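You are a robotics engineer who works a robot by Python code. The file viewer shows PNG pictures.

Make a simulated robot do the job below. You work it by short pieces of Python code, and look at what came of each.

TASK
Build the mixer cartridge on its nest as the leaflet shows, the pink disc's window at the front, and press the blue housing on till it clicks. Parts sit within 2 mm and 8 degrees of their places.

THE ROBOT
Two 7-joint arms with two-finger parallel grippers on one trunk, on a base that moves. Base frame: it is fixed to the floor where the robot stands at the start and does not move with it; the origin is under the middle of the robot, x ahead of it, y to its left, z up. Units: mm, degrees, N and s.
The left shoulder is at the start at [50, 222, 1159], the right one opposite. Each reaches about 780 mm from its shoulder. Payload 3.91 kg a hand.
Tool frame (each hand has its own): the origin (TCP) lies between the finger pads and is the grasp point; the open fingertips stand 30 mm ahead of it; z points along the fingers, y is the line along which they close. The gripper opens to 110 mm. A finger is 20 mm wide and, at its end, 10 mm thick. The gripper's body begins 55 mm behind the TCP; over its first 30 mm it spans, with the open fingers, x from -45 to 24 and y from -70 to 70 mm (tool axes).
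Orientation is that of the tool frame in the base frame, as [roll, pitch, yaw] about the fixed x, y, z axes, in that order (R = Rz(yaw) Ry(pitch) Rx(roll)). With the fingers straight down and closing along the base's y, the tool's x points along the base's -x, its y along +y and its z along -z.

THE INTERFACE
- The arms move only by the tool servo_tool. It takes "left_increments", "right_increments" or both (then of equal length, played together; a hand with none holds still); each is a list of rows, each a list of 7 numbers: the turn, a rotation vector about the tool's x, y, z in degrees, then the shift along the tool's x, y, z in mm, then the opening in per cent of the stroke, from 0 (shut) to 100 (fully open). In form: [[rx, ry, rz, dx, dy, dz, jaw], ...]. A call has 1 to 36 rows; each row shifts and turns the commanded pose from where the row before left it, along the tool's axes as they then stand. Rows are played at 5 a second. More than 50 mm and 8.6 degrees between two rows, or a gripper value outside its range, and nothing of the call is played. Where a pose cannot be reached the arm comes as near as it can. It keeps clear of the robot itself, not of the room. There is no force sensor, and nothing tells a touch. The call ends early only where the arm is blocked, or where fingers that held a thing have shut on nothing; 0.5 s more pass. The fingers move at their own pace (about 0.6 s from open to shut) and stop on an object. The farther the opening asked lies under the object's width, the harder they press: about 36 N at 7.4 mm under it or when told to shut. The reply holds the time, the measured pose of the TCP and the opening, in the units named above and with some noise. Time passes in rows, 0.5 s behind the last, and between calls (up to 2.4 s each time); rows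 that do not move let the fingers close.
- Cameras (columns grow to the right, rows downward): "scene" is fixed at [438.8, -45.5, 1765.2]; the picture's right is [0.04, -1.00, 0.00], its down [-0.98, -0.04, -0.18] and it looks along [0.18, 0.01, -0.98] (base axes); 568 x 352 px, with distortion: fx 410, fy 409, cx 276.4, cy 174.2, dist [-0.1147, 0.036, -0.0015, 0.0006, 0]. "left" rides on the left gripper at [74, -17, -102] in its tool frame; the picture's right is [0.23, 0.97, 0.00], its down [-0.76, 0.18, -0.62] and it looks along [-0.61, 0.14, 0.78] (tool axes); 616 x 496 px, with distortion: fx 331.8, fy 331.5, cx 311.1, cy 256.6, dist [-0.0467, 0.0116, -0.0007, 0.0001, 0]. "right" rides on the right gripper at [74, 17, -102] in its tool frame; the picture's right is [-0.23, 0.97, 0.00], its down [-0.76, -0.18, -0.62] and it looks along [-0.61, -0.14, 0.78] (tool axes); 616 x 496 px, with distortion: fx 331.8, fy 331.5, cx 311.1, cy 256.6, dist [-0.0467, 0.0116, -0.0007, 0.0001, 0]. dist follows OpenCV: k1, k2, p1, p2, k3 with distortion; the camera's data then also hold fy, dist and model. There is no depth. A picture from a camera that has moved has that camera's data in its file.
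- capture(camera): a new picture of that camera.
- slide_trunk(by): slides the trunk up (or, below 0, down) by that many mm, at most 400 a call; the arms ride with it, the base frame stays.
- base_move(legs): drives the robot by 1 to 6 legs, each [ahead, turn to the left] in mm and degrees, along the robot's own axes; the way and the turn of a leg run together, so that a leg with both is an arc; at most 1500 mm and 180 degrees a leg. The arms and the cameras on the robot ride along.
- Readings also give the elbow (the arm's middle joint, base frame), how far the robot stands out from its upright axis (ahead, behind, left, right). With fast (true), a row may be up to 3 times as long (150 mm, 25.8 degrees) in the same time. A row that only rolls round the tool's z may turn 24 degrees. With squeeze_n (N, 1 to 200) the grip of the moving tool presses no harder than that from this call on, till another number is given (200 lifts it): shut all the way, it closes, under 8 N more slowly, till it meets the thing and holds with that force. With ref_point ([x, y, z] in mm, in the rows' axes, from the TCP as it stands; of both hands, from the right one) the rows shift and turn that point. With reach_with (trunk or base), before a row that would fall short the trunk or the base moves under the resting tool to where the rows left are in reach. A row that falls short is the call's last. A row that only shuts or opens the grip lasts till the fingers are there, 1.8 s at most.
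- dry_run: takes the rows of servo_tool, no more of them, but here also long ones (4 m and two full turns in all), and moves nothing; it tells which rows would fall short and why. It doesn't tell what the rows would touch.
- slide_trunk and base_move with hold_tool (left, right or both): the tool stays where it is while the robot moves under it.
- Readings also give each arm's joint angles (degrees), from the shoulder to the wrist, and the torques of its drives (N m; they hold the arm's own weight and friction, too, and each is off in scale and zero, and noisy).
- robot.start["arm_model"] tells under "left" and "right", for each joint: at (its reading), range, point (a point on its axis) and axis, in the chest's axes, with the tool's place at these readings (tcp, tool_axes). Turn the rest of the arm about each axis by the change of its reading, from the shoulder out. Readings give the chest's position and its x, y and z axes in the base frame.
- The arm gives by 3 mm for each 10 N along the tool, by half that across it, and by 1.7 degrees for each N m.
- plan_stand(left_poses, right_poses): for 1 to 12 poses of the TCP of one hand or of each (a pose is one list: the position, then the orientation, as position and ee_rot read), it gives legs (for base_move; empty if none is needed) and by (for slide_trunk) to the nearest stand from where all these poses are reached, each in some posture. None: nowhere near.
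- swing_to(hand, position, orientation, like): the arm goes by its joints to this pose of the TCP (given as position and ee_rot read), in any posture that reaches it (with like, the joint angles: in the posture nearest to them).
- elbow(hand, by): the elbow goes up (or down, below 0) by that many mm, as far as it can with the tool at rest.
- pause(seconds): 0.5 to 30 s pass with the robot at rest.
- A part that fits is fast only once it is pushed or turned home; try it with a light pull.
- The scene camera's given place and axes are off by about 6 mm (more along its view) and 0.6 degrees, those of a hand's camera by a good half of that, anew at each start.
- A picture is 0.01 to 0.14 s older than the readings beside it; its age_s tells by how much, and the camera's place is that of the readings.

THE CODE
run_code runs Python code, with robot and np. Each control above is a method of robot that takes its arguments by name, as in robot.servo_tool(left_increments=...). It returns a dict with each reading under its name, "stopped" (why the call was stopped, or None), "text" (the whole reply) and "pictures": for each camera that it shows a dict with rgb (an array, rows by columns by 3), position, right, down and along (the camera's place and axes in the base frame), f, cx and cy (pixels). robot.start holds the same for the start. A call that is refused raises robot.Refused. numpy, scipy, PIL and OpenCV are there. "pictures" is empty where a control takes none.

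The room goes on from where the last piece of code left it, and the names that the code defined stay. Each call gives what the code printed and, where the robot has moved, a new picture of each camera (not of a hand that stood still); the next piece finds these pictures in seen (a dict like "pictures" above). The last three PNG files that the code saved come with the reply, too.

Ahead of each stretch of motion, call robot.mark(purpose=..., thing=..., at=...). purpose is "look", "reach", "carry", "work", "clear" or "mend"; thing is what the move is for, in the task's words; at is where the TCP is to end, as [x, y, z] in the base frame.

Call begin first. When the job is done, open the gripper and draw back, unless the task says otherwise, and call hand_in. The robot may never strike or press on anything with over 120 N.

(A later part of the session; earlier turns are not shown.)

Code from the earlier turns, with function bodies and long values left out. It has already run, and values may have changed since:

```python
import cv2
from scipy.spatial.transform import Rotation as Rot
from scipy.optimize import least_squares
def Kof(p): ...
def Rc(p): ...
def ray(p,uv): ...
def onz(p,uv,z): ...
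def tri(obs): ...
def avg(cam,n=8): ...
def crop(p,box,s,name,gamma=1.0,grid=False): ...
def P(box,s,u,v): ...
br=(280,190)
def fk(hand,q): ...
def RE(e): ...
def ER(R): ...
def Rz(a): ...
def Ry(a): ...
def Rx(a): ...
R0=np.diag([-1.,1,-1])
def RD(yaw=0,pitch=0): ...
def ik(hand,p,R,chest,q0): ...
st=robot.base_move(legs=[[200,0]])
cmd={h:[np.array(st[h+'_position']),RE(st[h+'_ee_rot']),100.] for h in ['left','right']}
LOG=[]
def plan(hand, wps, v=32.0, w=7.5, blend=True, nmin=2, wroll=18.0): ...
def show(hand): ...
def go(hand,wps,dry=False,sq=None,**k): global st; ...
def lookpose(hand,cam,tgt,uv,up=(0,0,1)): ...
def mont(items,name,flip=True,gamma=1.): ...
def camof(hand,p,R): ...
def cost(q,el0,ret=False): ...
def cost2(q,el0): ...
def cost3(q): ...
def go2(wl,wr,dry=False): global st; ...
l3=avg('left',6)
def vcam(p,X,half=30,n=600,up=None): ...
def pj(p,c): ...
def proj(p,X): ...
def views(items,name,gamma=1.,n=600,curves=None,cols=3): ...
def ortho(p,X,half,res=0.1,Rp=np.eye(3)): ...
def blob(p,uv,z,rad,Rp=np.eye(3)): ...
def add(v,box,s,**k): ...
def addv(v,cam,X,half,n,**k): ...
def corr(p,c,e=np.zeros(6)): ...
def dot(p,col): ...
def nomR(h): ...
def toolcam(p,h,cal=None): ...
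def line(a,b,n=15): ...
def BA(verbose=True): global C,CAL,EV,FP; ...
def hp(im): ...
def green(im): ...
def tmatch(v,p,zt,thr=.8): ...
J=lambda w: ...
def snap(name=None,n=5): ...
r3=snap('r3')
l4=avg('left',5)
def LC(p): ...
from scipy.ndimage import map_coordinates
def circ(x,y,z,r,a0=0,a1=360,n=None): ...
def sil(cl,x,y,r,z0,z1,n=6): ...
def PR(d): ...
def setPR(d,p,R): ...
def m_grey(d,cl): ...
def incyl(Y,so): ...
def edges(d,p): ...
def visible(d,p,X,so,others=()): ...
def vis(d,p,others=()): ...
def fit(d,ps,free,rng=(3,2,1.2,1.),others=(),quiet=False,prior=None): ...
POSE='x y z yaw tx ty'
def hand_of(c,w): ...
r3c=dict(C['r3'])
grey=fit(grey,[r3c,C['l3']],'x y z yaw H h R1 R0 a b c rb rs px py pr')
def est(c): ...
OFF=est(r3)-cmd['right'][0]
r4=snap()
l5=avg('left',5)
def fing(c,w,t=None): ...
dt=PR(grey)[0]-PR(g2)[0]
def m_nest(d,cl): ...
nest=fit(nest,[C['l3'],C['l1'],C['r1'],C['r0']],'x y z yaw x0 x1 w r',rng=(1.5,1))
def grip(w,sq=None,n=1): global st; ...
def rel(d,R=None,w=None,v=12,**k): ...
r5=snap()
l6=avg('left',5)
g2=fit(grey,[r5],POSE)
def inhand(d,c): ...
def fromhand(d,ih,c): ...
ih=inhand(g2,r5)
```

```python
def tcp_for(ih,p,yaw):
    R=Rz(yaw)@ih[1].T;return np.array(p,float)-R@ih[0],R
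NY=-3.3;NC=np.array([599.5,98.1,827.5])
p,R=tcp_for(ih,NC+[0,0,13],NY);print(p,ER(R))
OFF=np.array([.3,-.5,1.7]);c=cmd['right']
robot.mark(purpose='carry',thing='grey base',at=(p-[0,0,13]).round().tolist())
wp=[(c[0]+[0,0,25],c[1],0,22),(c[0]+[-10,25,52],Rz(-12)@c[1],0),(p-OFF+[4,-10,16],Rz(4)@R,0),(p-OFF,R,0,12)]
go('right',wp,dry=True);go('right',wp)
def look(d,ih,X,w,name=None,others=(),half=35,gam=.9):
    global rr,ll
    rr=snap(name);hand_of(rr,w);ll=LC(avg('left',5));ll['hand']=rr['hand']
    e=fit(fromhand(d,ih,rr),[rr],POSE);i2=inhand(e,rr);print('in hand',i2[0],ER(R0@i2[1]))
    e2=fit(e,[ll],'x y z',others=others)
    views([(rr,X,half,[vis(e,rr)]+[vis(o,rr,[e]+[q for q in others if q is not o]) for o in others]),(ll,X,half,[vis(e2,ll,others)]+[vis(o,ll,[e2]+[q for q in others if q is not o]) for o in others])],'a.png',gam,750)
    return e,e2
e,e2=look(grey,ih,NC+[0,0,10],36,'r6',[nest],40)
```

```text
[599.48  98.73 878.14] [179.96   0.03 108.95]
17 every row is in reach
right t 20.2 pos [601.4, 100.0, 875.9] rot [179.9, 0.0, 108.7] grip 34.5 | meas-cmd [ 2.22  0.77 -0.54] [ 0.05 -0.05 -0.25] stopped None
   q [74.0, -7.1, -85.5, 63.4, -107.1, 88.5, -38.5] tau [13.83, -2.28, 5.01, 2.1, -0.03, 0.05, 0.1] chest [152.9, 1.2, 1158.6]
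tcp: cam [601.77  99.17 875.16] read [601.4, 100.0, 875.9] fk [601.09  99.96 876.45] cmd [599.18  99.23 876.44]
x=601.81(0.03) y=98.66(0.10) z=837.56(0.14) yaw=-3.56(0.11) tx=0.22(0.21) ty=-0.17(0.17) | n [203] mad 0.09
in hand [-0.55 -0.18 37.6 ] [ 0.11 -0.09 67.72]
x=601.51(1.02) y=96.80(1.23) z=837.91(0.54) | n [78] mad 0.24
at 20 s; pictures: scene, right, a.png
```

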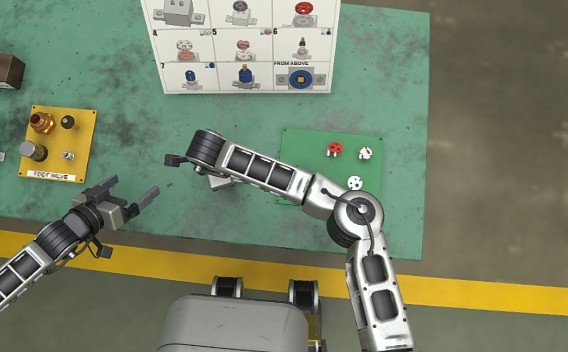

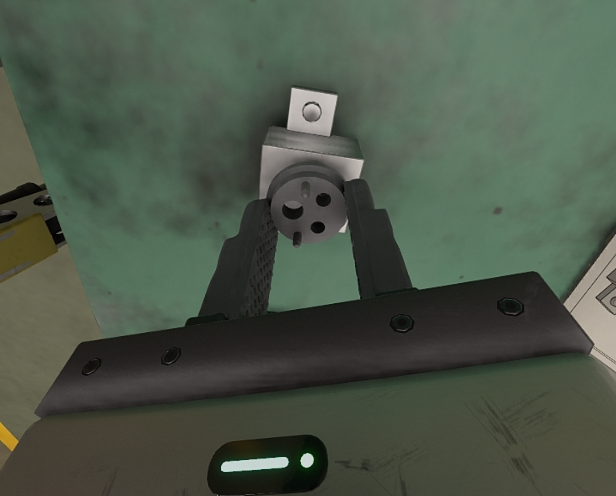

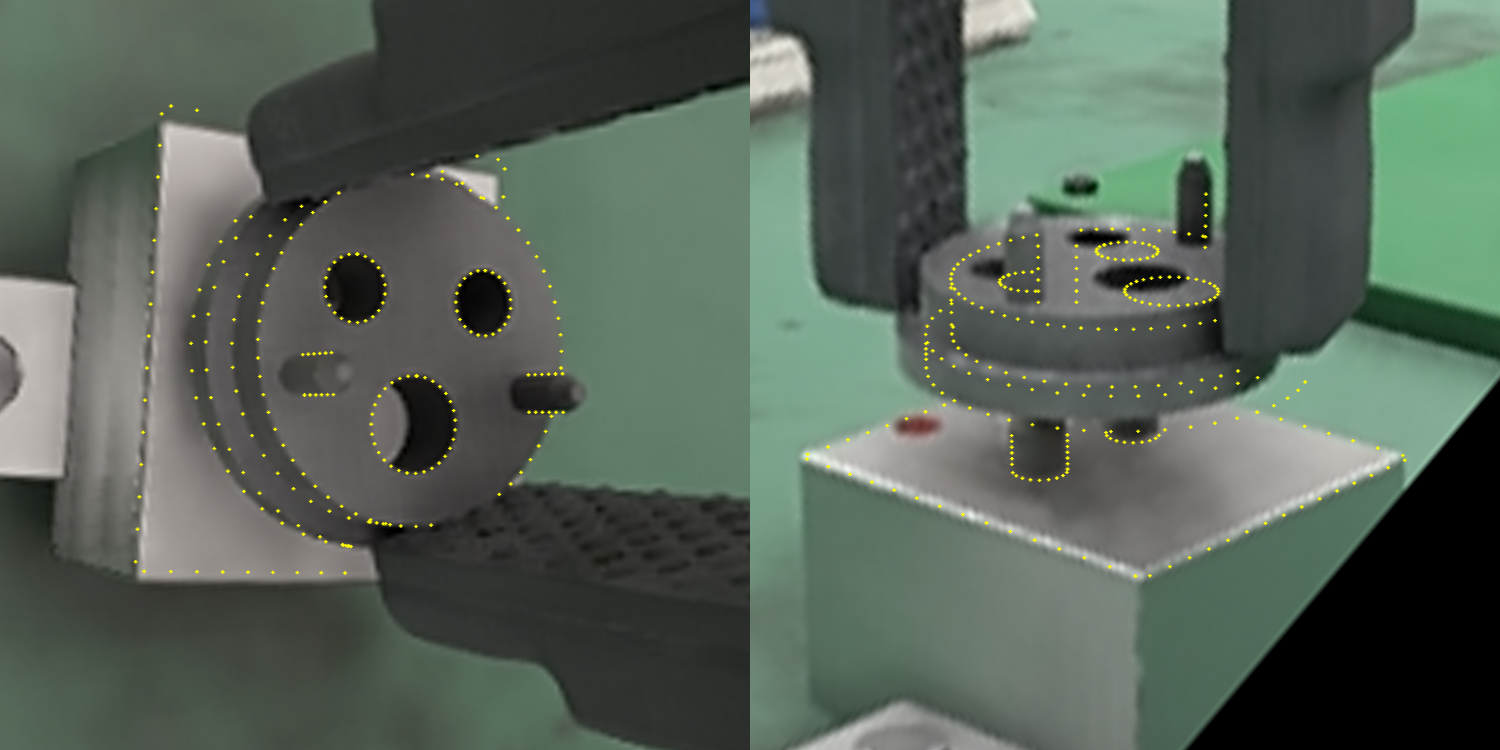

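```python
def coarse(d,p,R=9,others=()):
    X,T,so=edges(d,p);ok=visible(d,p,X,so,others);X=X[ok];T=T[ok];u=proj(p,X);tt=proj(p,X+.01*T)-u;tt/=np.linalg.norm(tt,axis=1)[:,None]+1e-12
    im=cv2.GaussianBlur(p['rgb'].astype(np.float32),(0,0),.6);gy,gx=np.gradient(im,axis=(0,1))
    g=np.arange(-R,R+.1,.5);sh=np.stack(np.meshgrid(g,g),-1).reshape(-1,2);Q=(u[None]+sh[:,None]).astype(np.float32)
    a=cv2.remap(gx,Q[...,0],Q[...,1],1);b=cv2.remap(gy,Q[...,0],Q[...,1],1)
    sc=np.minimum(np.linalg.norm(-a*tt[None,:,1,None]+b*tt[None,:,0,None],axis=2),30).sum(1);s=sh[sc.argmax()]
    Xm=X.mean(0);D=np.linalg.norm(Xm-p['position']);dl=p['position']+D*ray(p,proj(p,Xm)+s)-Xm
    return shift(d,dl)
def shift(d,dl):
    d=dict(d);d.update(x=d['x']+dl[0],y=d['y']+dl[1],z=d['z']+dl[2]);return d
def matches(d,p,rg_,others=()):
    from scipy.ndimage import spline_filter
    X,T,so=edges(d,p);ok=visible(d,p,X,so,others);u=proj(p,X);tt=proj(p,X+.01*T)-u;tt/=np.linalg.norm(tt,axis=1)[:,None]+1e-12;nn=np.c_[-tt[:,1],tt[:,0]]
    s=np.arange(-rg_-.5,rg_+.501,.1)
    if '_sp' not in p or p['_sp'][0] is not p['rgb']: p['_sp']=(p['rgb'],[spline_filter(p['rgb'][...,k].astype(float)) for k in range(3)])
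    I=0
    for o in(-.6,0,.6):
        Q=u[:,None]+s[None,:,None]*nn[:,None]+o*tt[:,None]
        I=I+np.stack([map_coordinates(a,[Q[...,1],Q[...,0]],order=3,prefilter=False,mode='mirror') for a in p['_sp'][1]],-1)/3
    g=np.linalg.norm(I[:,10:]-I[:,:-10],axis=2);k=g.argmax(1);gm=g.max(1);ok&=(k>0)&(k<g.shape[1]-1)&(gm>8)
    return X[ok],(u+s[5:-5][k][:,None]*nn)[ok],nn[ok],np.clip(gm[ok]/40,.3,1)
def moved(c,x):
    Q=Rot.from_rotvec(np.radians(x[3:])).as_matrix();q=dict(c);t=c['tcp']
    q['position']=t+x[:3]+Q@(c['position']-t);q['tcp']=t+x[:3];q['R']=Q@c['R']
    for k in('right','down','along'): q[k]=Q@c[k]
    q['hand']=(q['tcp'],q['R'],c['hand'][2]);return q
def joint(rr,ll,d,ih,others,x0=None):
    # pose of the right hand from fixed parts (right picture) and the held part (left picture)
    x=np.zeros(6)
    if x0 is not None: x[:3]=x0
    elif d is not None:
        e=fromhand(d,ih,rr);x[:3]=PR(coarse(e,ll,others=others))[0]-PR(e)[0]
    else: x[:3]=PR(others[-1])[0]-PR(coarse(others[-1],rr,others=others[:-1]))[0]
    for rg_ in(3,2,1.2,1):
        c=moved(rr,x);ll['hand']=c['hand'];hd=[]
        if d is not None:
            e=fromhand(d,ih,c);hd=[e];XL,uL,nL,wL=matches(e,ll,rg_,others);YL=(XL-c['tcp'])@c['R']
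        MR=[matches(o,c,rg_,hd+[q for q in others if q is not o]) for o in others];XR,uR,nR,wR=[np.concatenate(a) for a in zip(*MR)]
        def f(x):
            c=moved(rr,x)
            return np.r_[((proj(ll,YL@c['R'].T+c['tcp'])-uL)*nL).sum(1)*wL if hd else [],((proj(c,XR)-uR)*nR).sum(1)*wR,x[:3]*.05,np.repeat(x[3:]*.8,16)]
        s=least_squares(f,x,loss='cauchy',f_scale=.3);x=s.x
    c=moved(rr,x);ll['hand']=c['hand']
    print('hand corr',x,'sd',np.sqrt(np.diag(np.linalg.pinv(s.jac.T@s.jac)))[:3]*.25,'nR',len(XR),'nL',len(XL) if hd else 0,'mad %.2f'%np.median(np.abs(s.fun[:-51])),'true tcp',c['tcp'],'-cmd',c['tcp']-cmd['right'][0])
    return c
def look(d,ih0,X,w,name=None,others=(),half=35,gam=.9,x0=None,new=True,free=POSE):
    global rr,ll,ih,rc
    if new: rr=snap(name);hand_of(rr,w);ll=LC(avg('left',5))
    ll['hand']=rr['hand']
    e=fit(fromhand(d,ih0,rr),[rr],free,quiet=True);ih=inhand(e,rr);print('in hand',ih[0],ER(R0@ih[1]))
    rc=joint(rr,ll,d,ih,list(others),x0);e=fromhand(d,ih,rc)
    print('part - nest',PR(e)[0]-NC,'yaw %.2f tx %.2f ty %.2f'%(e['yaw']-NY,e['tx'],e['ty']))
    views([(p,X,half,[vis(e,p,others)]+[vis(o,p,[e]+[q for q in others if q is not o]) for o in others]) for p in(rc,ll)],'a.png',gam,750)
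    return e
e=look(grey,ih,NC+[0,0,10],36,None,[nest],40,new=False)
```

```text
in hand [-0.55 -0.18 37.6 ] [ 0.11 -0.09 67.72]
hand corr [ 1.35  1.21  2.22 -0.05  0.07 -0.04] sd [0.06 0.07 0.03] nR 30 nL 193 mad 0.11 true tcp [603.12 100.38 877.37] -cmd [3.95 1.14 0.93]
part - nest [ 3.62  1.74 12.28] yaw -0.30 tx 0.16 ty -0.09
at 20 s; pictures: a.png
```

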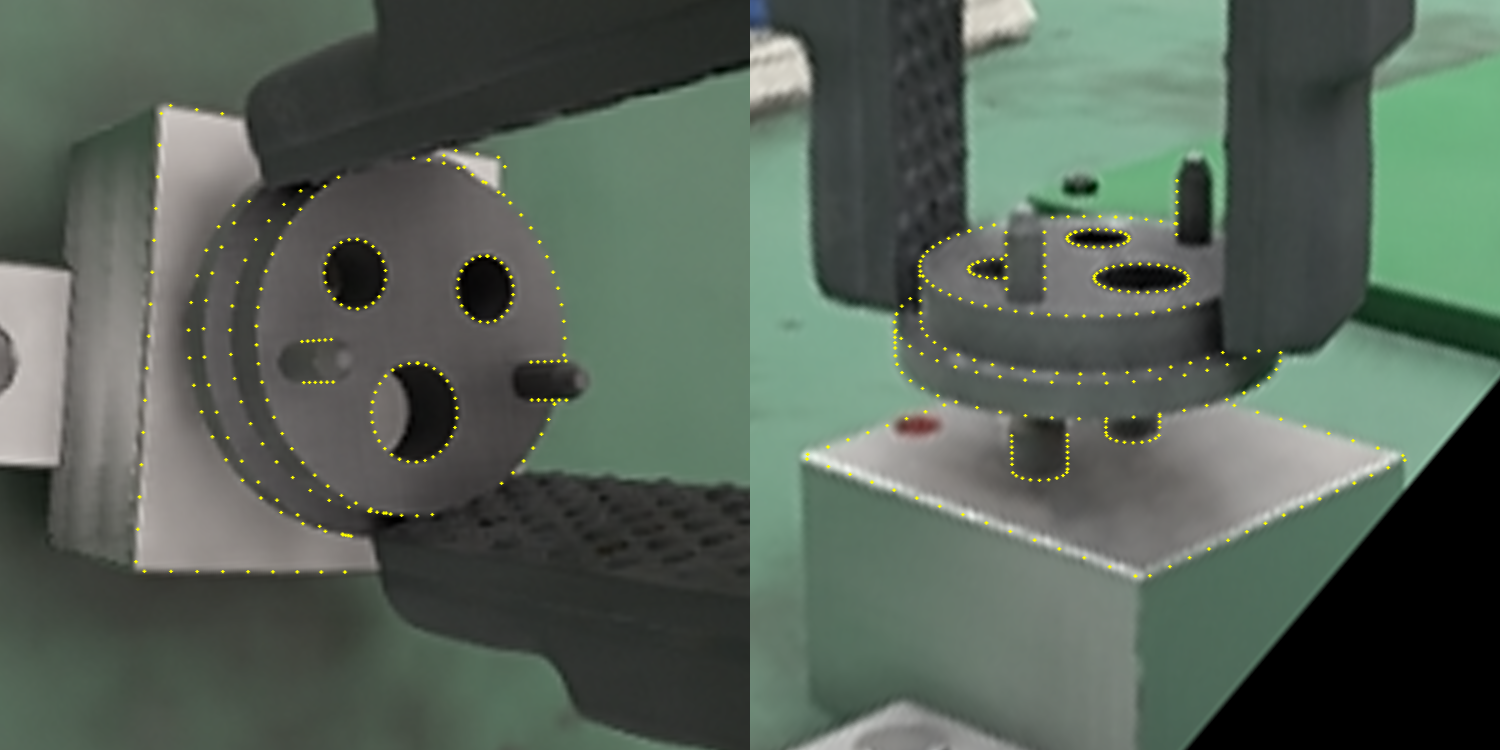

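```python
def toward(e,tgt,yaw=None,v=8,rot=True,**k):
    t,R=PR(e);Q=Rz(NY if yaw is None else yaw)@R.T if rot else np.eye(3)
    d=np.array(tgt)-Q@(t-rc['tcp'])-rc['tcp'];print('move',d,np.degrees(Rot.from_matrix(Q).as_rotvec()))
    return rel(d,Q,v=v,**k)
toward(e,NC+[0,0,8])
e=look(grey,ih,NC+[0,0,10],36,None,[nest],35)
```

```text
move [-3.56 -1.63 -4.28] [-0.16  0.09  0.3 ]
right t 20.9 pos [596.5, 96.8, 872.3] rot [179.8, 0.1, 109.4] grip 34.5 | meas-cmd [ 0.89 -0.8   0.14] [ 0.15 -0.27  0.15] stopped None
   q [73.6, -6.4, -85.9, 65.0, -107.4, 88.2, -38.2] tau [13.55, -2.53, 5.1, 1.95, -0.05, -0.04, 0.02] chest [152.9, 1.1, 1158.6]
tcp: cam [597.72  95.56 873.71] read [596.5, 96.8, 872.3] fk [597.09  98.4  873.16] cmd [595.61  97.6  872.16]
in hand [-0.59 -0.16 37.64] [ 0.08 -0.23 67.73]
hand corr [ 1.33  3.15 -0.03 -0.07  0.15 -0.03] sd [0.06 0.07 0.03] nR 27 nL 201 mad 0.11 true tcp [599.05  98.71 873.68] -cmd [3.44 1.11 1.52]
part - nest [-0.46 -0.05  8.54] yaw 0.39 tx -0.00 ty -0.14
at 21 s; pictures: scene, right, a.png
```

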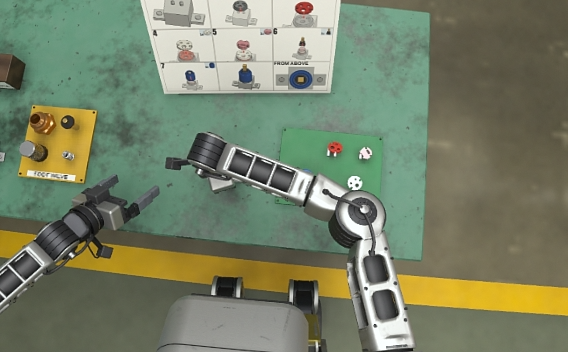

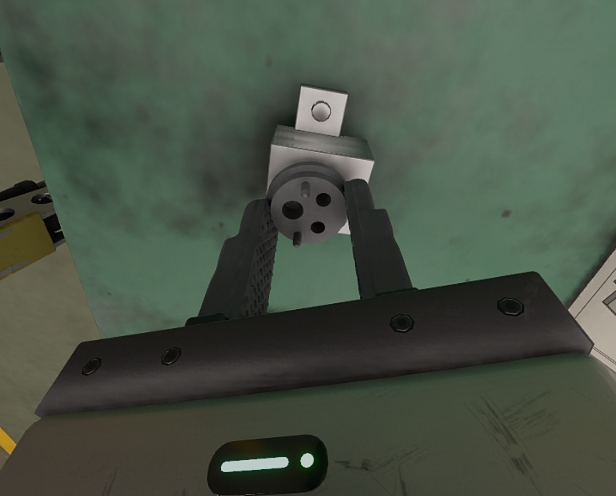

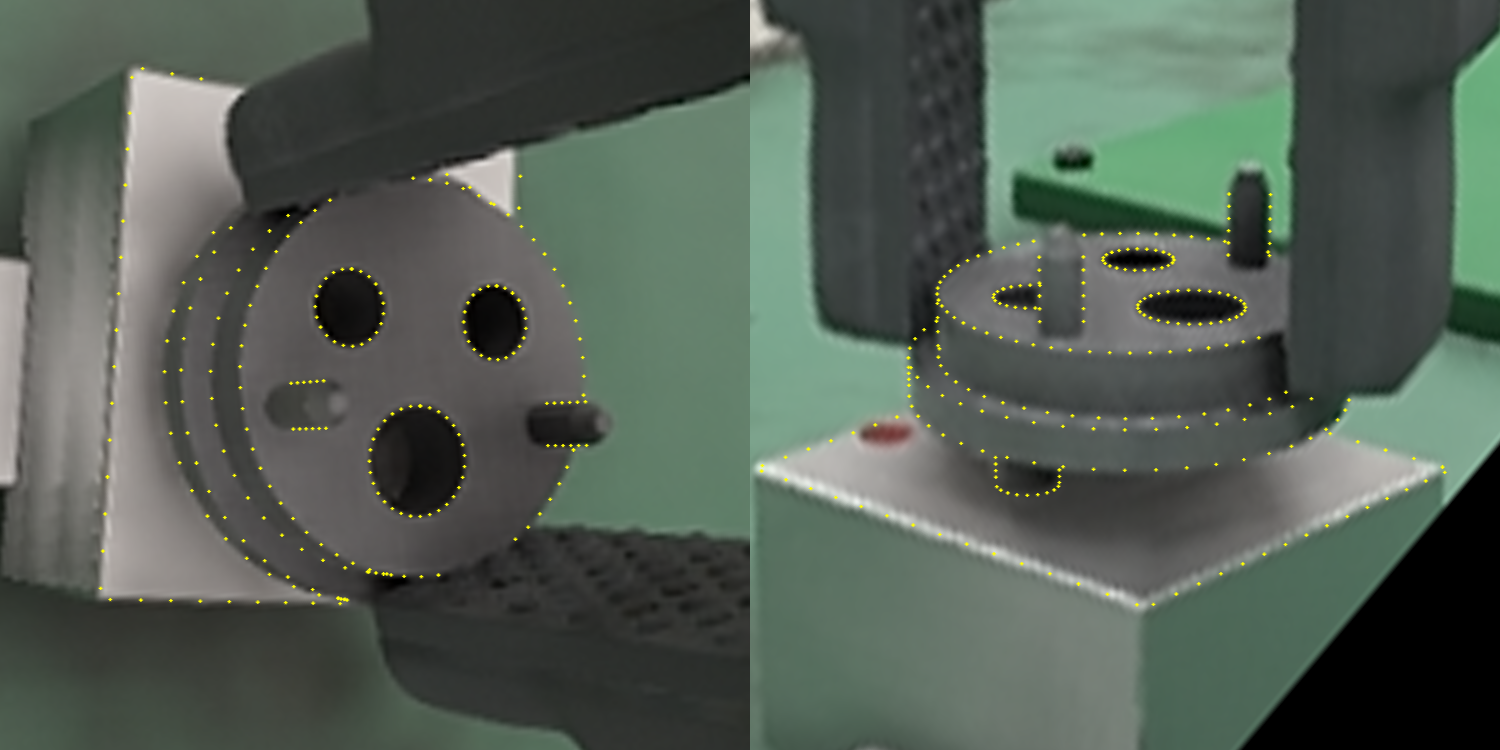

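```python
rel([.3,0,-9.2],Rz(-.2),v=3)
e=look(grey,ih,NC+[0,0,8],36,None,[nest],35)
```

```text
right t 22.2 pos [596.3, 97.6, 866.2] rot [179.8, 0.1, 108.7] grip 34.5 | meas-cmd [ 0.39 -0.    3.24] [ 0.15 -0.27 -0.35] stopped None
   q [73.0, -6.7, -86.4, 64.3, -107.9, 87.6, -37.9] tau [11.73, -2.64, 3.9, 1.86, 0.32, 0.6, 0.07] chest [153.1, 1.3, 1158.6]
tcp: cam [598.67  96.51 866.45] read [596.3, 97.6, 866.2] fk [597.3   98.88 866.21] cmd [595.91  97.6  862.96]
in hand [-0.58 -0.15 37.68] [ 0.18 -0.19 67.78]
hand corr [ 0.14  2.59  0.51  0.    0.13 -0.05] sd [0.06 0.06 0.03] nR 27 nL 201 mad 0.11 true tcp [598.81  99.1  866.97] -cmd [2.89 1.5  4.  ]
part - nest [-0.6   0.34  1.79] yaw -0.12 tx 0.08 ty -0.27
at 22 s; pictures: scene, right, a.png
```

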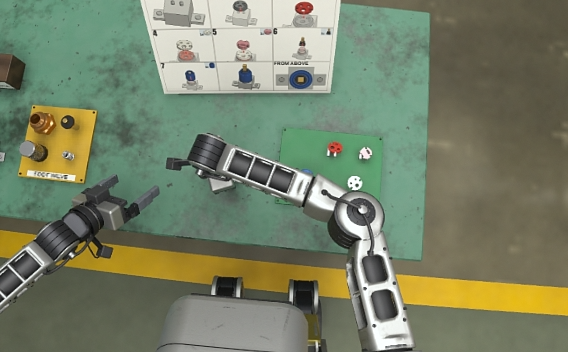

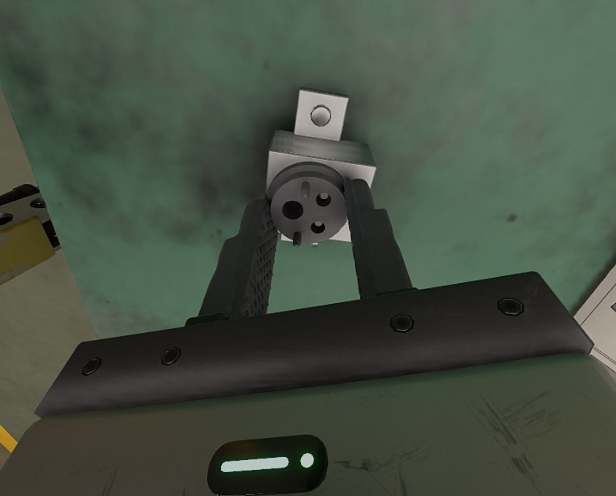

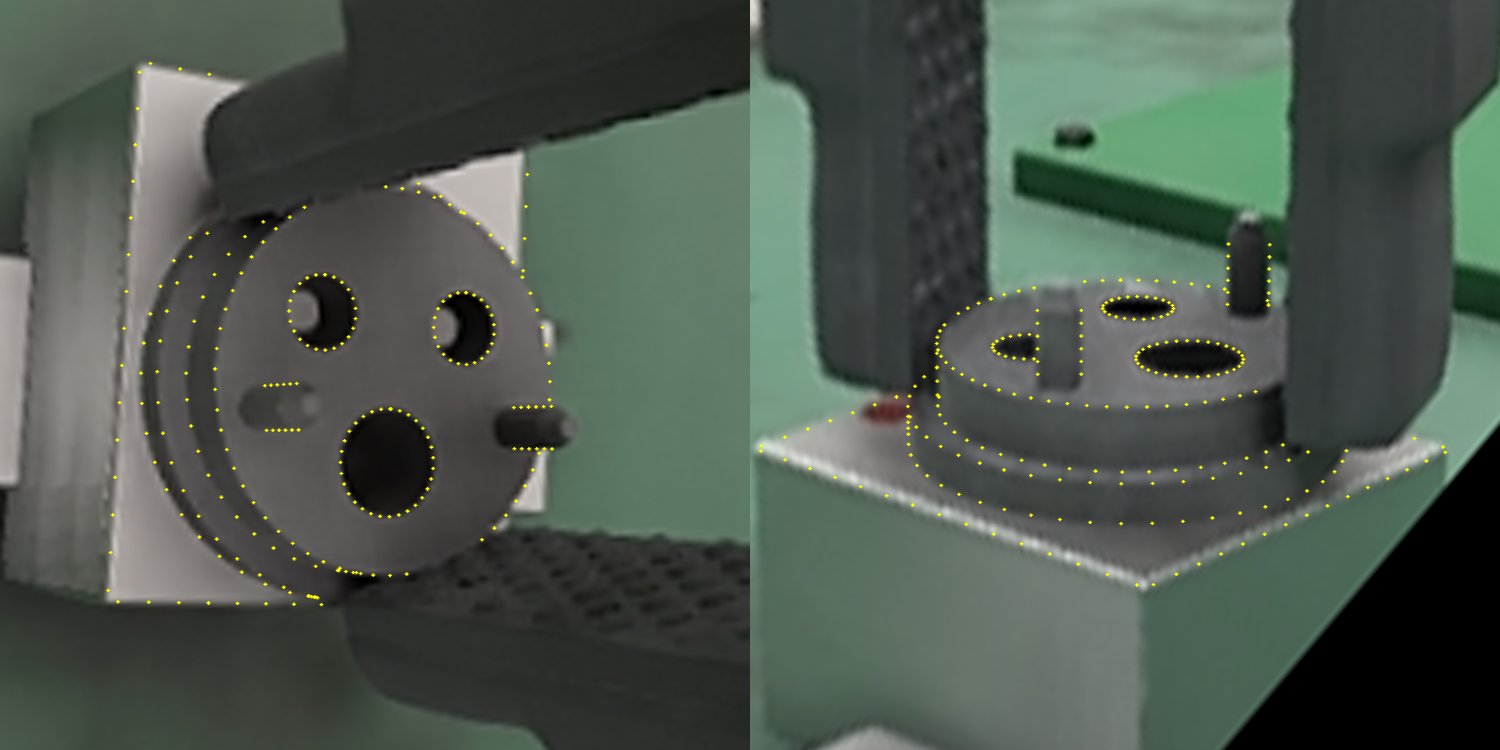

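```python
def jac(q,off=(0,0,35)):
    q=np.array(q,float);p,R,_=fk('right',q);p=p+R@off;Jm=np.zeros((3,7))
    for i in range(7):
        q2=q.copy();q2[i]+=.01;p2,R2,_=fk('right',q2);Jm[:,i]=(p2+R2@off-p)/np.radians(.01)/1000
    return Jm
def force(s,s0):
    dt=np.array(s['right_joint torques'])-s0['right_joint torques']
    return -np.linalg.lstsq(jac(s['right_joint angles']).T,dt,rcond=None)[0]
sfree=LOG[-2][2];print('force on hand',force(st,sfree))
robot.mark(purpose='work',thing='grey base',at=[599,99,865])
rel([-.45,.3,-2.5],v=2)
print('force on hand',force(st,sfree))
e=look(grey,ih,NC+[0,0,8],36,None,[nest],35)
```

```text
force on hand [2.49 1.3  2.72]
right t 22.9 pos [596.5, 98.2, 866.4] rot [179.9, 0.3, 108.8] grip 34.5 | meas-cmd [1.04 0.3  5.94] [-0.07 -0.24 -0.25] stopped None
   q [72.9, -6.9, -86.5, 63.9, -107.9, 87.6, -38.0] tau [11.36, -3.38, 3.59, 1.74, 0.38, 0.26, 0.07] chest [152.8, 1.0, 1158.6]
force on hand [ 1.96 -0.53  4.47]
tcp: cam [598.47  96.22 865.27] read [596.5, 98.2, 866.4] fk [596.99  98.72 864.8 ] cmd [595.46  97.9  860.46]
in hand [-0.6  -0.18 37.77] [ 0.53 -0.01 67.72]
hand corr [ 0.76  2.93  0.25 -0.01  0.15 -0.02] sd [0.06 0.06 0.04] nR 25 nL 191 mad 0.10 true tcp [599.23  99.15 865.52] -cmd [3.76 1.25 5.05]
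part - nest [-0.21  0.25  0.25] yaw -0.18 tx 0.26 ty -0.10
at 23 s; pictures: scene, a.png
```

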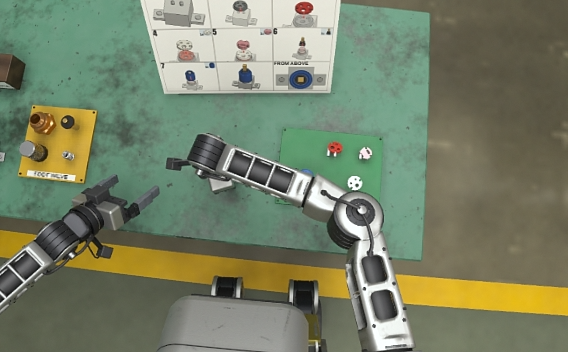

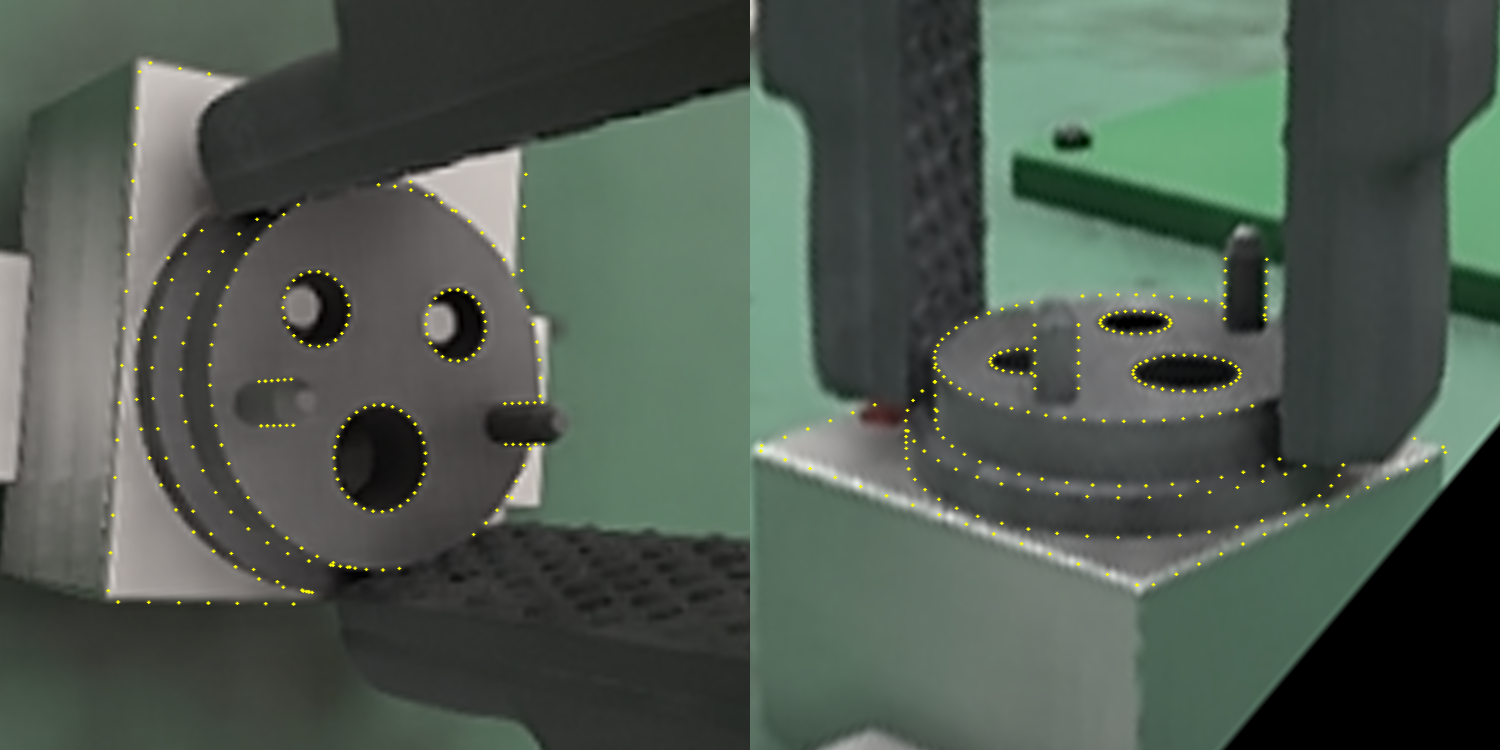

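```python
def LC(p,hand=None,others=()):
    # left camera, re-registered on the still background
    c=dict(C['l3']);c['rgb']=p['rgb']
    a=l3['rgb'].mean(2).astype(np.uint8);b=p['rgb'].mean(2);b=np.clip(b*np.median(a[:200])/np.median(b[:200]),0,255).astype(np.uint8)
    pts=np.float32([[302,38],[563,119],[353,110],[171,36],[187,52],[152,14],[155,80],[277,208],[271,232],[229,235],[257,268],[303,272],[339,216],[500,271],[238,178]]).reshape(-1,1,2)
    q,ok,er=cv2.calcOpticalFlowPyrLK(a,b,pts,None,winSize=(15,15),maxLevel=1)
    d=(q-pts)[:,0];g=(ok[:,0]>0)&(np.linalg.norm(d,axis=1)<3);X=onz(c,pts[:,0],800)
    X=np.where((np.linalg.norm(X-c['position'],axis=1)>550)[:,None]|(ray(c,pts[:,0])[:,2:]>0),c['position']+ray(c,pts[:,0])*500,X)
    s=least_squares(lambda x:np.r_[(proj(corr(c,np.zeros(6),x),X[g])-q[g,0]).ravel(),x[:3]*.15,x[3:]*3],np.zeros(6),loss='cauchy',f_scale=.15)
    print('left cam drift',s.x);return corr(c,np.zeros(6),s.x)
c=cmd['right']
rel([0,0,-2.5],v=2)
e=look(grey,ih,NC+[0,0,8],36,None,[nest],35);print('force on hand',force(st,sfree))
```

```text
right t 23.6 pos [596.5, 98.2, 866.4] rot [179.9, 0.3, 108.8] grip 34.5 | meas-cmd [1.04 0.3  8.44] [-0.07 -0.24 -0.25] stopped None
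   q [72.9, -7.0, -86.6, 63.6, -107.9, 87.6, -38.2] tau [9.1, -2.51, 2.35, 1.74, 0.39, 0.02, 0.12] chest [151.4, 0.8, 1159.1]
tcp: cam [598.5   96.31 865.28] read [596.5, 98.2, 866.4] fk [596.21  98.15 864.57] cmd [595.46  97.9  857.96]
left cam drift [-0.93 -0.07  0.83  0.03  0.   -0.04]
in hand [-0.55 -0.19 37.71] [ 0.62  0.04 67.68]
hand corr [-0.06  2.99  0.73 -0.02  0.07 -0.06] sd [0.07 0.08 0.04] nR 27 nL 197 mad 0.11 true tcp [598.44  99.3  866.01] -cmd [2.97 1.39 8.05]
part - nest [-0.96  0.42  0.81] yaw -0.25 tx 0.33 ty -0.16
force on hand [ 2.12 -0.37  9.78]
at 24 s; pictures: scene, a.png
```

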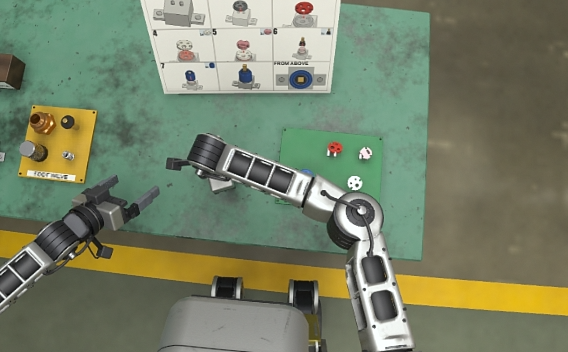

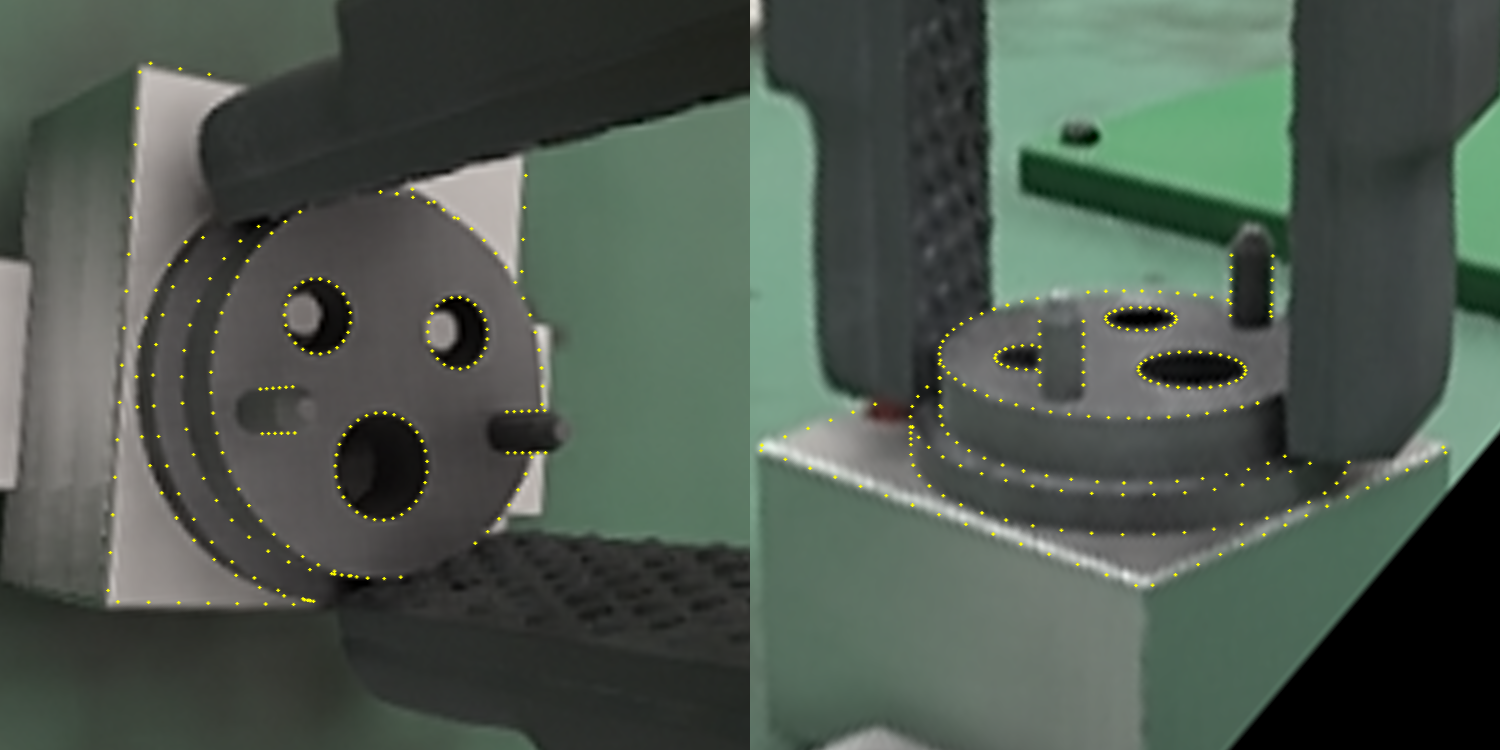

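```python
def notch(ang,r0,R,w,z):
    a=np.radians(ang);u=np.array([np.cos(a),np.sin(a),0]);v=np.array([-u[1],u[0],0]);Z=np.array([0,0,z]);r1=np.sqrt(R*R-w*w/4)
    return [line(Z+u*(r0+.7)+s*v*w/2,Z+u*(r1-.7)+s*v*w/2,5) for s in(1,-1)]+[line(Z+u*r0-v*(w/2-.7),Z+u*r0+v*(w/2-.7),5)]
def m_disc(d,cl):
    H=d['H'];R=d['R'];c=[circ(-d['a'],0,H,d['rb'],n=32)]
    for z in(0,H): c+=[circ(0,0,z,R,-93,93,36),circ(0,0,z,R,117,243,26)]
    for s in(1,-1): c+=[circ(d['b'],s*d['c'],H,d['rs'],n=24)]+notch(s*105,d['n0'],R,d['nw'],H)
    return c+sil(cl,0,0,R,.8,H-.8,3),[(0,0,R,0,H)]
n=np.cross(FP['rN']-FP['rB'],FP['rF']-FP['rB']);n/=np.linalg.norm(n)*np.sign(n[2]);ex=(FP['rN']+FP['rF'])/2-FP['rB'];ex/=np.linalg.norm(ex)
red=setPR(dict(m=m_disc,H=4,R=17,a=7.5,b=5.5,c=7.5,rb=4.8,rs=3.2,n0=10.7,nw=4.8),FP['rB']+7.5*ex-4*n,np.c_[ex,np.cross(n,ex),n])
r4c=moved(r4,np.r_[dt,0,0,0])
ps=[r3c,r4c,C['r2'],C['l1'],C['r1']]
red=fit(red,ps,POSE,rng=(2,1.5,1));red=fit(red,ps,POSE+' H R rb rs n0 nw',rng=(1.5,1,1))
views([(p,PR(red)[0],28,[vis(red,p)]) for p in ps[:4]],'a.png',.8,600,cols=2)
ex=(FP['wL']+FP['wF'])/2-FP['wB'];ex[2]=0;ex/=np.linalg.norm(ex);n=np.array([0,0,1.])
white=setPR(dict(m=m_disc,H=6,R=16.5,a=7.5,b=5.5,c=7.5,rb=4.4,rs=2.5,n0=10.7,nw=4.8),FP['wB']+7.5*ex-6*n,np.c_[ex,np.cross(n,ex),n])
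white=fit(white,[C['r2'],C['r1'],C['r0']],'x y z yaw H R rb rs n0 nw',rng=(1.5,1,1))
```

```text
x=676.23(0.04) y=-163.68(0.03) z=813.75(0.06) yaw=-74.98(0.14) tx=1.30(0.09) ty=26.58(0.08) | n [200, 198, 206, 203, 202] mad 0.19
x=676.47(0.04) y=-163.79(0.03) z=813.36(0.07) yaw=-74.83(0.11) tx=1.61(0.08) ty=27.08(0.07) H=4.02(0.04) R=17.30(0.02) rb=4.86(0.02) rs=3.33(0.02) n0=11.15(0.08) nw=4.46(0.09) | n [204, 204, 207, 202, 202] mad 0.10
x=593.27(0.03) y=-212.90(0.03) z=811.65(0.10) yaw=43.96(0.18) H=0.09(0.09) R=17.35(0.02) rb=4.76(0.03) rs=2.54(0.03) n0=11.37(0.08) nw=4.51(0.15) | n [235, 240, 240] mad 0.10
at 24 s; pictures: a.png
```

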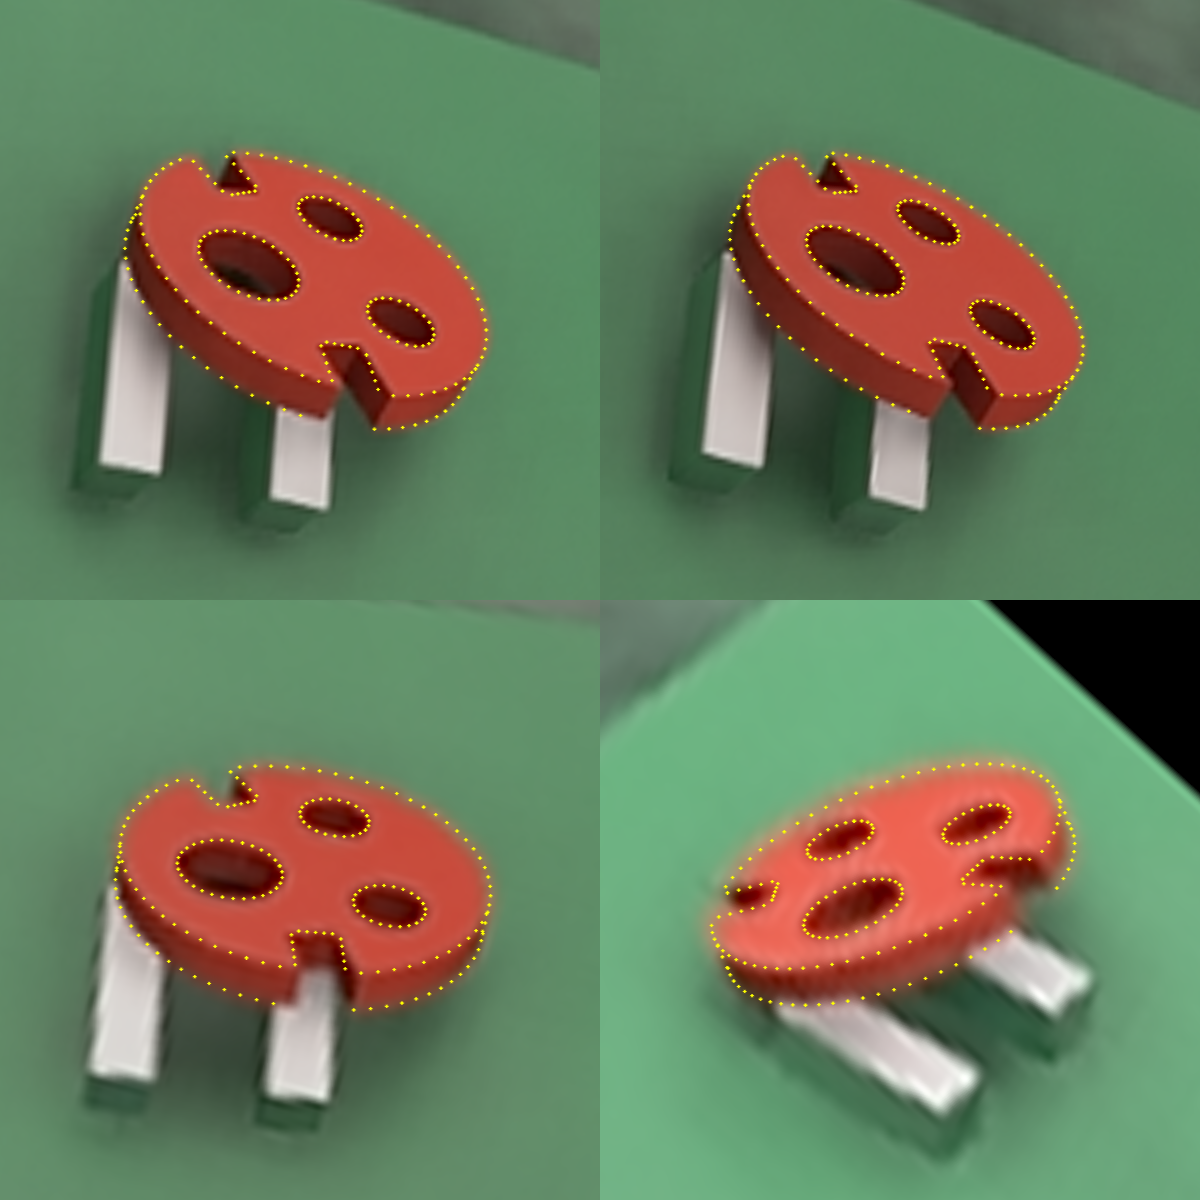

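```python
white.update(z=805.7,H=6.05)
def m_pink(d,cl):
    H=d['H'];R=d['R'];c=[];A=d['A']
    for z in(0,H): c+=[circ(0,0,z,R,26,A-12,16),circ(0,0,z,R,A+12,348-A,16),circ(0,0,z,R,12-A,-26,16)]
    c+=notch(0,d['w0'],R,d['ww'],H)+notch(A,d['n0'],R,d['nw'],H)+notch(-A,d['n0'],R,d['nw'],H)
    a,l,r=d['a'],d['l'],d['r']
    c+=[circ(-a,l,H,r,0,180,9),circ(-a,-l,H,r,180,360,9),line((-a+r,-l,H),(-a+r,l,H),9),line((-a-r,-l,H),(-a-r,l,H),9)]
    return c+sil(cl,0,0,R,.8,H-.8,4),[(0,0,R,0,H)]
pink=dict(m=m_pink,x=664,y=-236,z=813.6,yaw=122,tx=0,ty=0,H=8,R=14,A=120,w0=11,ww=10.5,n0=10.5,nw=4,a=6,l=4,r=2.2)
ps=[C['r2'],C['r1'],C['r0'],C['sc0']];C['r2']['hand']=(np.array([625,-150,932.]),RD(0),109)
pink=fit(pink,ps,'x y z yaw',rng=(3,2,1.5));pink=fit(pink,ps,POSE+' R a l r A w0 ww n0 nw',rng=(2,1.5,1,1))
def m_blue(d,cl):
    R,R2,Ri,h,H,ch=[d[k] for k in 'R R2 Ri h H ch'.split()]
    c=[circ(0,0,0,R),circ(0,0,h-ch,R),circ(0,0,h,R-ch),circ(0,0,h,R2),circ(0,0,H-.5,R2),circ(0,0,H,Ri)]
    return c+sil(cl,0,0,R,1,h-ch-1,14)+sil(cl,0,0,R2,h+1,H-1,4),[(0,0,R,0,h-ch),(0,0,R-ch,0,h),(0,0,R2,0,H-.5)]
blue=dict(m=m_blue,x=599,y=-93,z=808,yaw=0,tx=8,ty=0,R=20.5,R2=14.5,Ri=11,h=38,H=46,ch=2)
pb=[C['r2'],C['r1'],C['r0'],C['l1'],r3c,C['sc0']]
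print(tri([(C['r2'],(409,85)),(C['l1'],P((0,60),7,413,340)),(C['r0'],P(br,4,600,298))]))
views([(p,PR(pink)[0],28,[vis(pink,p)]) for p in ps[:3]]+[(p,(599,-95,835),40,[vis(blue,p)]) for p in [pb[0],pb[2],pb[3]]],'a.png',.8,520)
ch=np.array([152.9,1.1,1158.6]);q0=np.array([76,17.9,-88,70,-101,83,-130.])
tr,Rr=PR(red)
for pit in [0,-10,-15,-18,-21,-24,-27]:
  for yw in [-3.4]:
    R=RD(yw,pit);p=tr-R@[0,0,31.5];q,er,el=ik('right',p,R,ch,q0);i_=(R.T@(tr-p),R.T@Rr);p2,R2=tcp_for(i_,NC+[0,0,10],NY);q2,er2,_=ik('right',p2,R2,ch,q0)
    print(pit,yw,q.round(),round(er,1),q2.round(),round(er2,1))
print([onz(r3c,vcam(r3c,tr,28,600)['map'][b,a],813.6) for a,b in [(101,463),(160,474),(120,263),(271,497),(328,510)]])
```

```text
x=665.64(0.09) y=-237.57(0.06) z=813.28(0.15) yaw=120.73(0.31) | n [122, 154, 117, 144] mad 0.19
code31:3: RuntimeWarning: invalid value encountered in sqrt
  a=np.radians(ang);u=np.array([np.cos(a),np.sin(a),0]);v=np.array([-u[1],u[0],0]);Z=np.array([0,0,z]);r1=np.sqrt(R*R-w*w/4)
x=665.73(0.10) y=-237.59(0.09) z=813.45(0.13) yaw=120.80(0.25) tx=0.17(0.52) ty=-0.66(0.39) R=14.02(0.04) a=5.54(0.07) l=3.34(0.13) r=2.68(0.05) A=120.03(0.36) w0=10.03(0.12) ww=9.29(0.13) n0=10.23(0.10) nw=4.37(0.11) | n [123, 156, 112, 160] mad 0.10
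(array([595.86, -92.36, 849.57]), [array([-1.5,  1.2]), array([ 0.2, -0.9]), array([0.6, 0.3])])
0 -3.4 [  74.   29.  -88.   74. -102.   81. -132.] 0.0 [  73.   14.  -92.   90. -112.   57. -168.] 0.0
-10 -3.4 [  74.   23.  -86.   59.  -95.   88. -141.] 0.0 [  78.    7.  -95.   83. -104.   65. -170.] 0.0
-15 -3.4 [  74.   18.  -85.   49.  -93.   92. -146.] 0.0 [  88.    1. -108.   78.  -91.   60. -170.] 1.0
-18 -3.4 [  74.   15.  -85.   42.  -92.   95. -150.] 0.0 [  88.   -1. -107.   76.  -90.   64. -170.] 4.6
-21 -3.4 [  74.   11.  -84.   34.  -92.   98. -154.] 0.0 [  87.   -3. -106.   74.  -90.   67. -170.] 8.5
-24 -3.4 [  75.    5.  -83.   20.  -93.  100. -161.] 0.1 [  87.   -4. -106.   72.  -90.   71. -170.] 12.6
-27 -3.4 [  75.   -1.  -83.    8.  -94.  102. -167.] 6.7 [  86.   -6. -105.   69.  -90.   74. -170.] 17.0
[array([ 657.25, -145.05,  813.6 ]), array([ 657.07, -150.44,  813.6 ]), array([ 676.57, -145.99,  813.6 ]), array([ 656.49, -160.92,  813.6 ]), array([ 656.07, -166.47,  813.6 ])]
at 24 s; pictures: a.png
```

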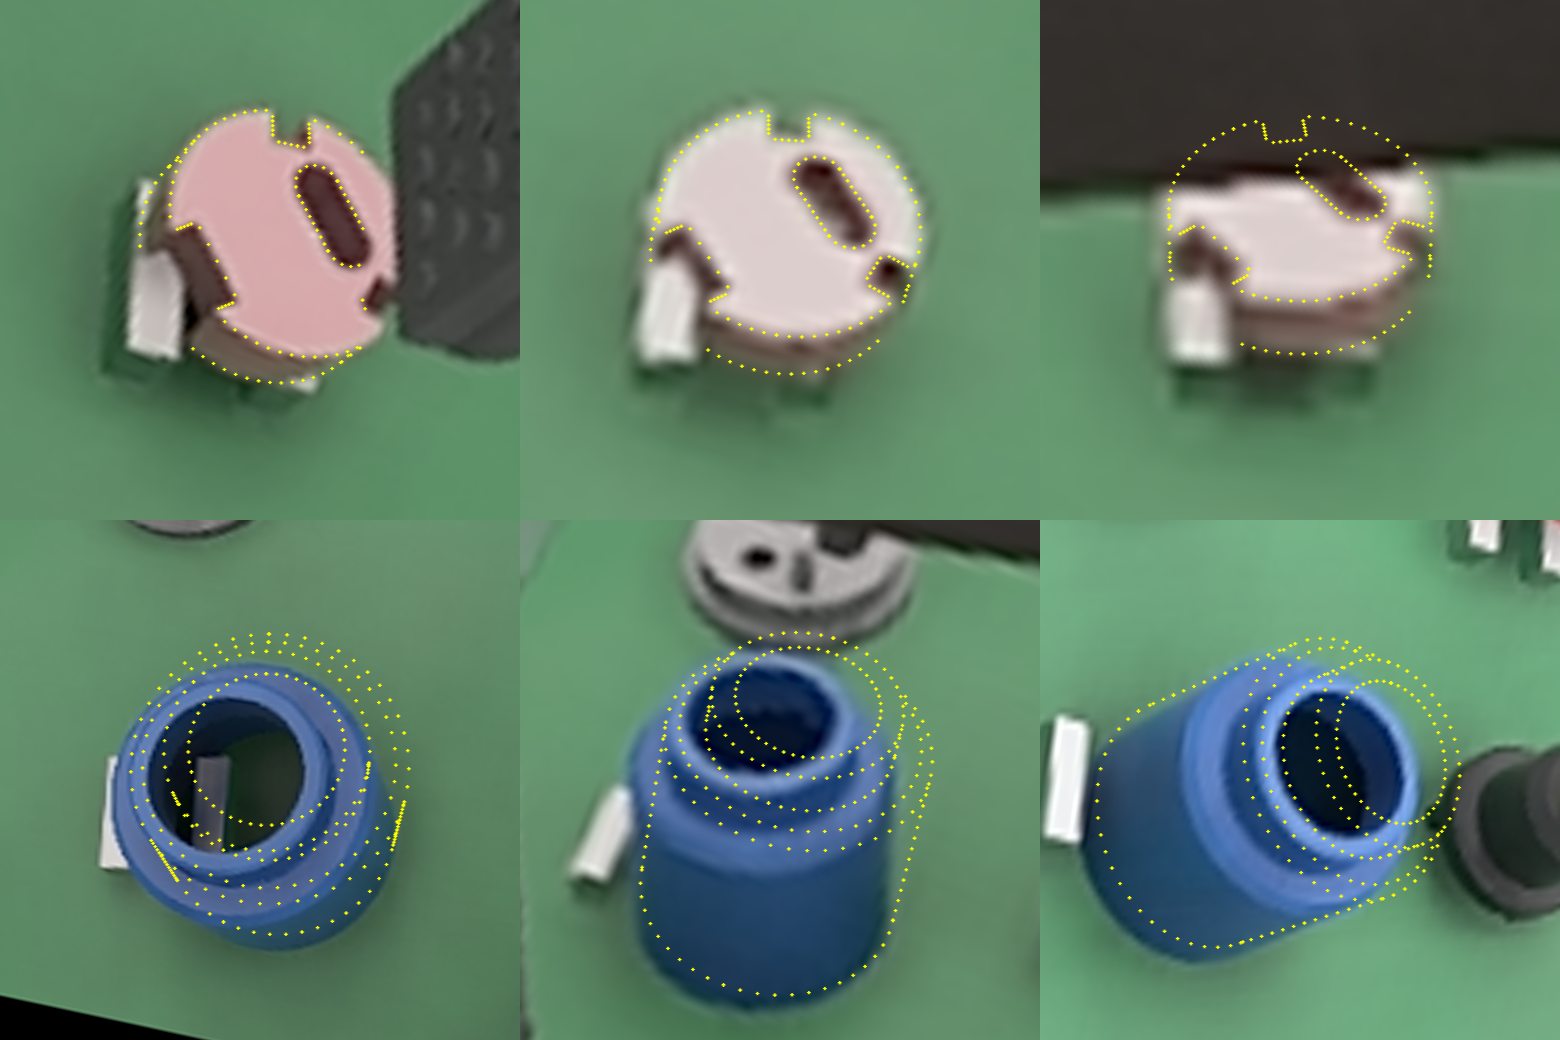

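```python
Tl=Rot.from_rotvec(np.radians([red['tx'],red['ty'],0])).as_matrix()
def onerow(a,b,j=50): return [*map(float,np.degrees(Rot.from_matrix(a[1].T@b[1]).as_rotvec())),*map(float,a[1].T@(b[0]-a[0])),j]
for de,m in [(-12,7),(-12,5),(-14,7),(-10,9)]:
    R=Tl@RD(de,m);p=tr-R@[-1.2,0,32.8];q,er,el=ik('right',p,R,ch,q0);i_=(R.T@(tr-p),R.T@Rr);p2,R2=tcp_for(i_,NC+[0,0,10],NY);q2,er2,_=ik('right',p2,R2,ch,q0)
    pre=p+[0,0,22]
    F=np.array([p+R@[x-1.2,y,32] for x in(-10,10) for y in(-32,-17,17,32)])
    print(de,m,q.round(),round(er,1),q2.round(),round(er2,1),ik('right',pre,R,ch,q0)[0].round(),'lowest finger',F[:,2].min().round(1))
    c=cmd['right'];seq=[c,(c[0]+[0,0,45],c[1]),(pre+[0,0,20],R),(p,R),(pre+[0,0,30],R),(p2+[0,0,30],R2),(p2,R2)]
    print(robot.dry_run(right_increments=[onerow(a,b) for a,b in zip(seq,seq[1:])])['text'])
```

```text
-12 7 [  75.   12.  -85.   36.  -92.   97. -144.] 0.0 [  77.   -1.  -92.   74. -104.   78. -164.] 0.0 [  76.   14.  -85.   40.  -91.   99. -142.] lowest finger 808.5
every row is in reach
-12 5 [  75.    9.  -84.   30.  -92.   99. -147.] 0.0 [  77.   -2.  -92.   71. -103.   80. -165.] 0.0 [  76.   11.  -84.   34.  -91.  101. -145.] lowest finger 808.2
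every row is in reach
-14 7 [  75.   12.  -85.   36.  -92.   97. -142.] 0.0 [  77.   -1.  -92.   74. -104.   78. -162.] 0.0 [  76.   14.  -85.   40.  -91.  100. -140.] lowest finger 808.1
every row is in reach
-10 9 [  75.   15.  -85.   42.  -92.   96. -143.] 0.0 [  77.    1.  -92.   76. -105.   76. -165.] 0.0 [  76.   16.  -85.   45.  -91.   98. -141.] lowest finger 809.4
every row is in reach
at 24 s; pictures: scene
```

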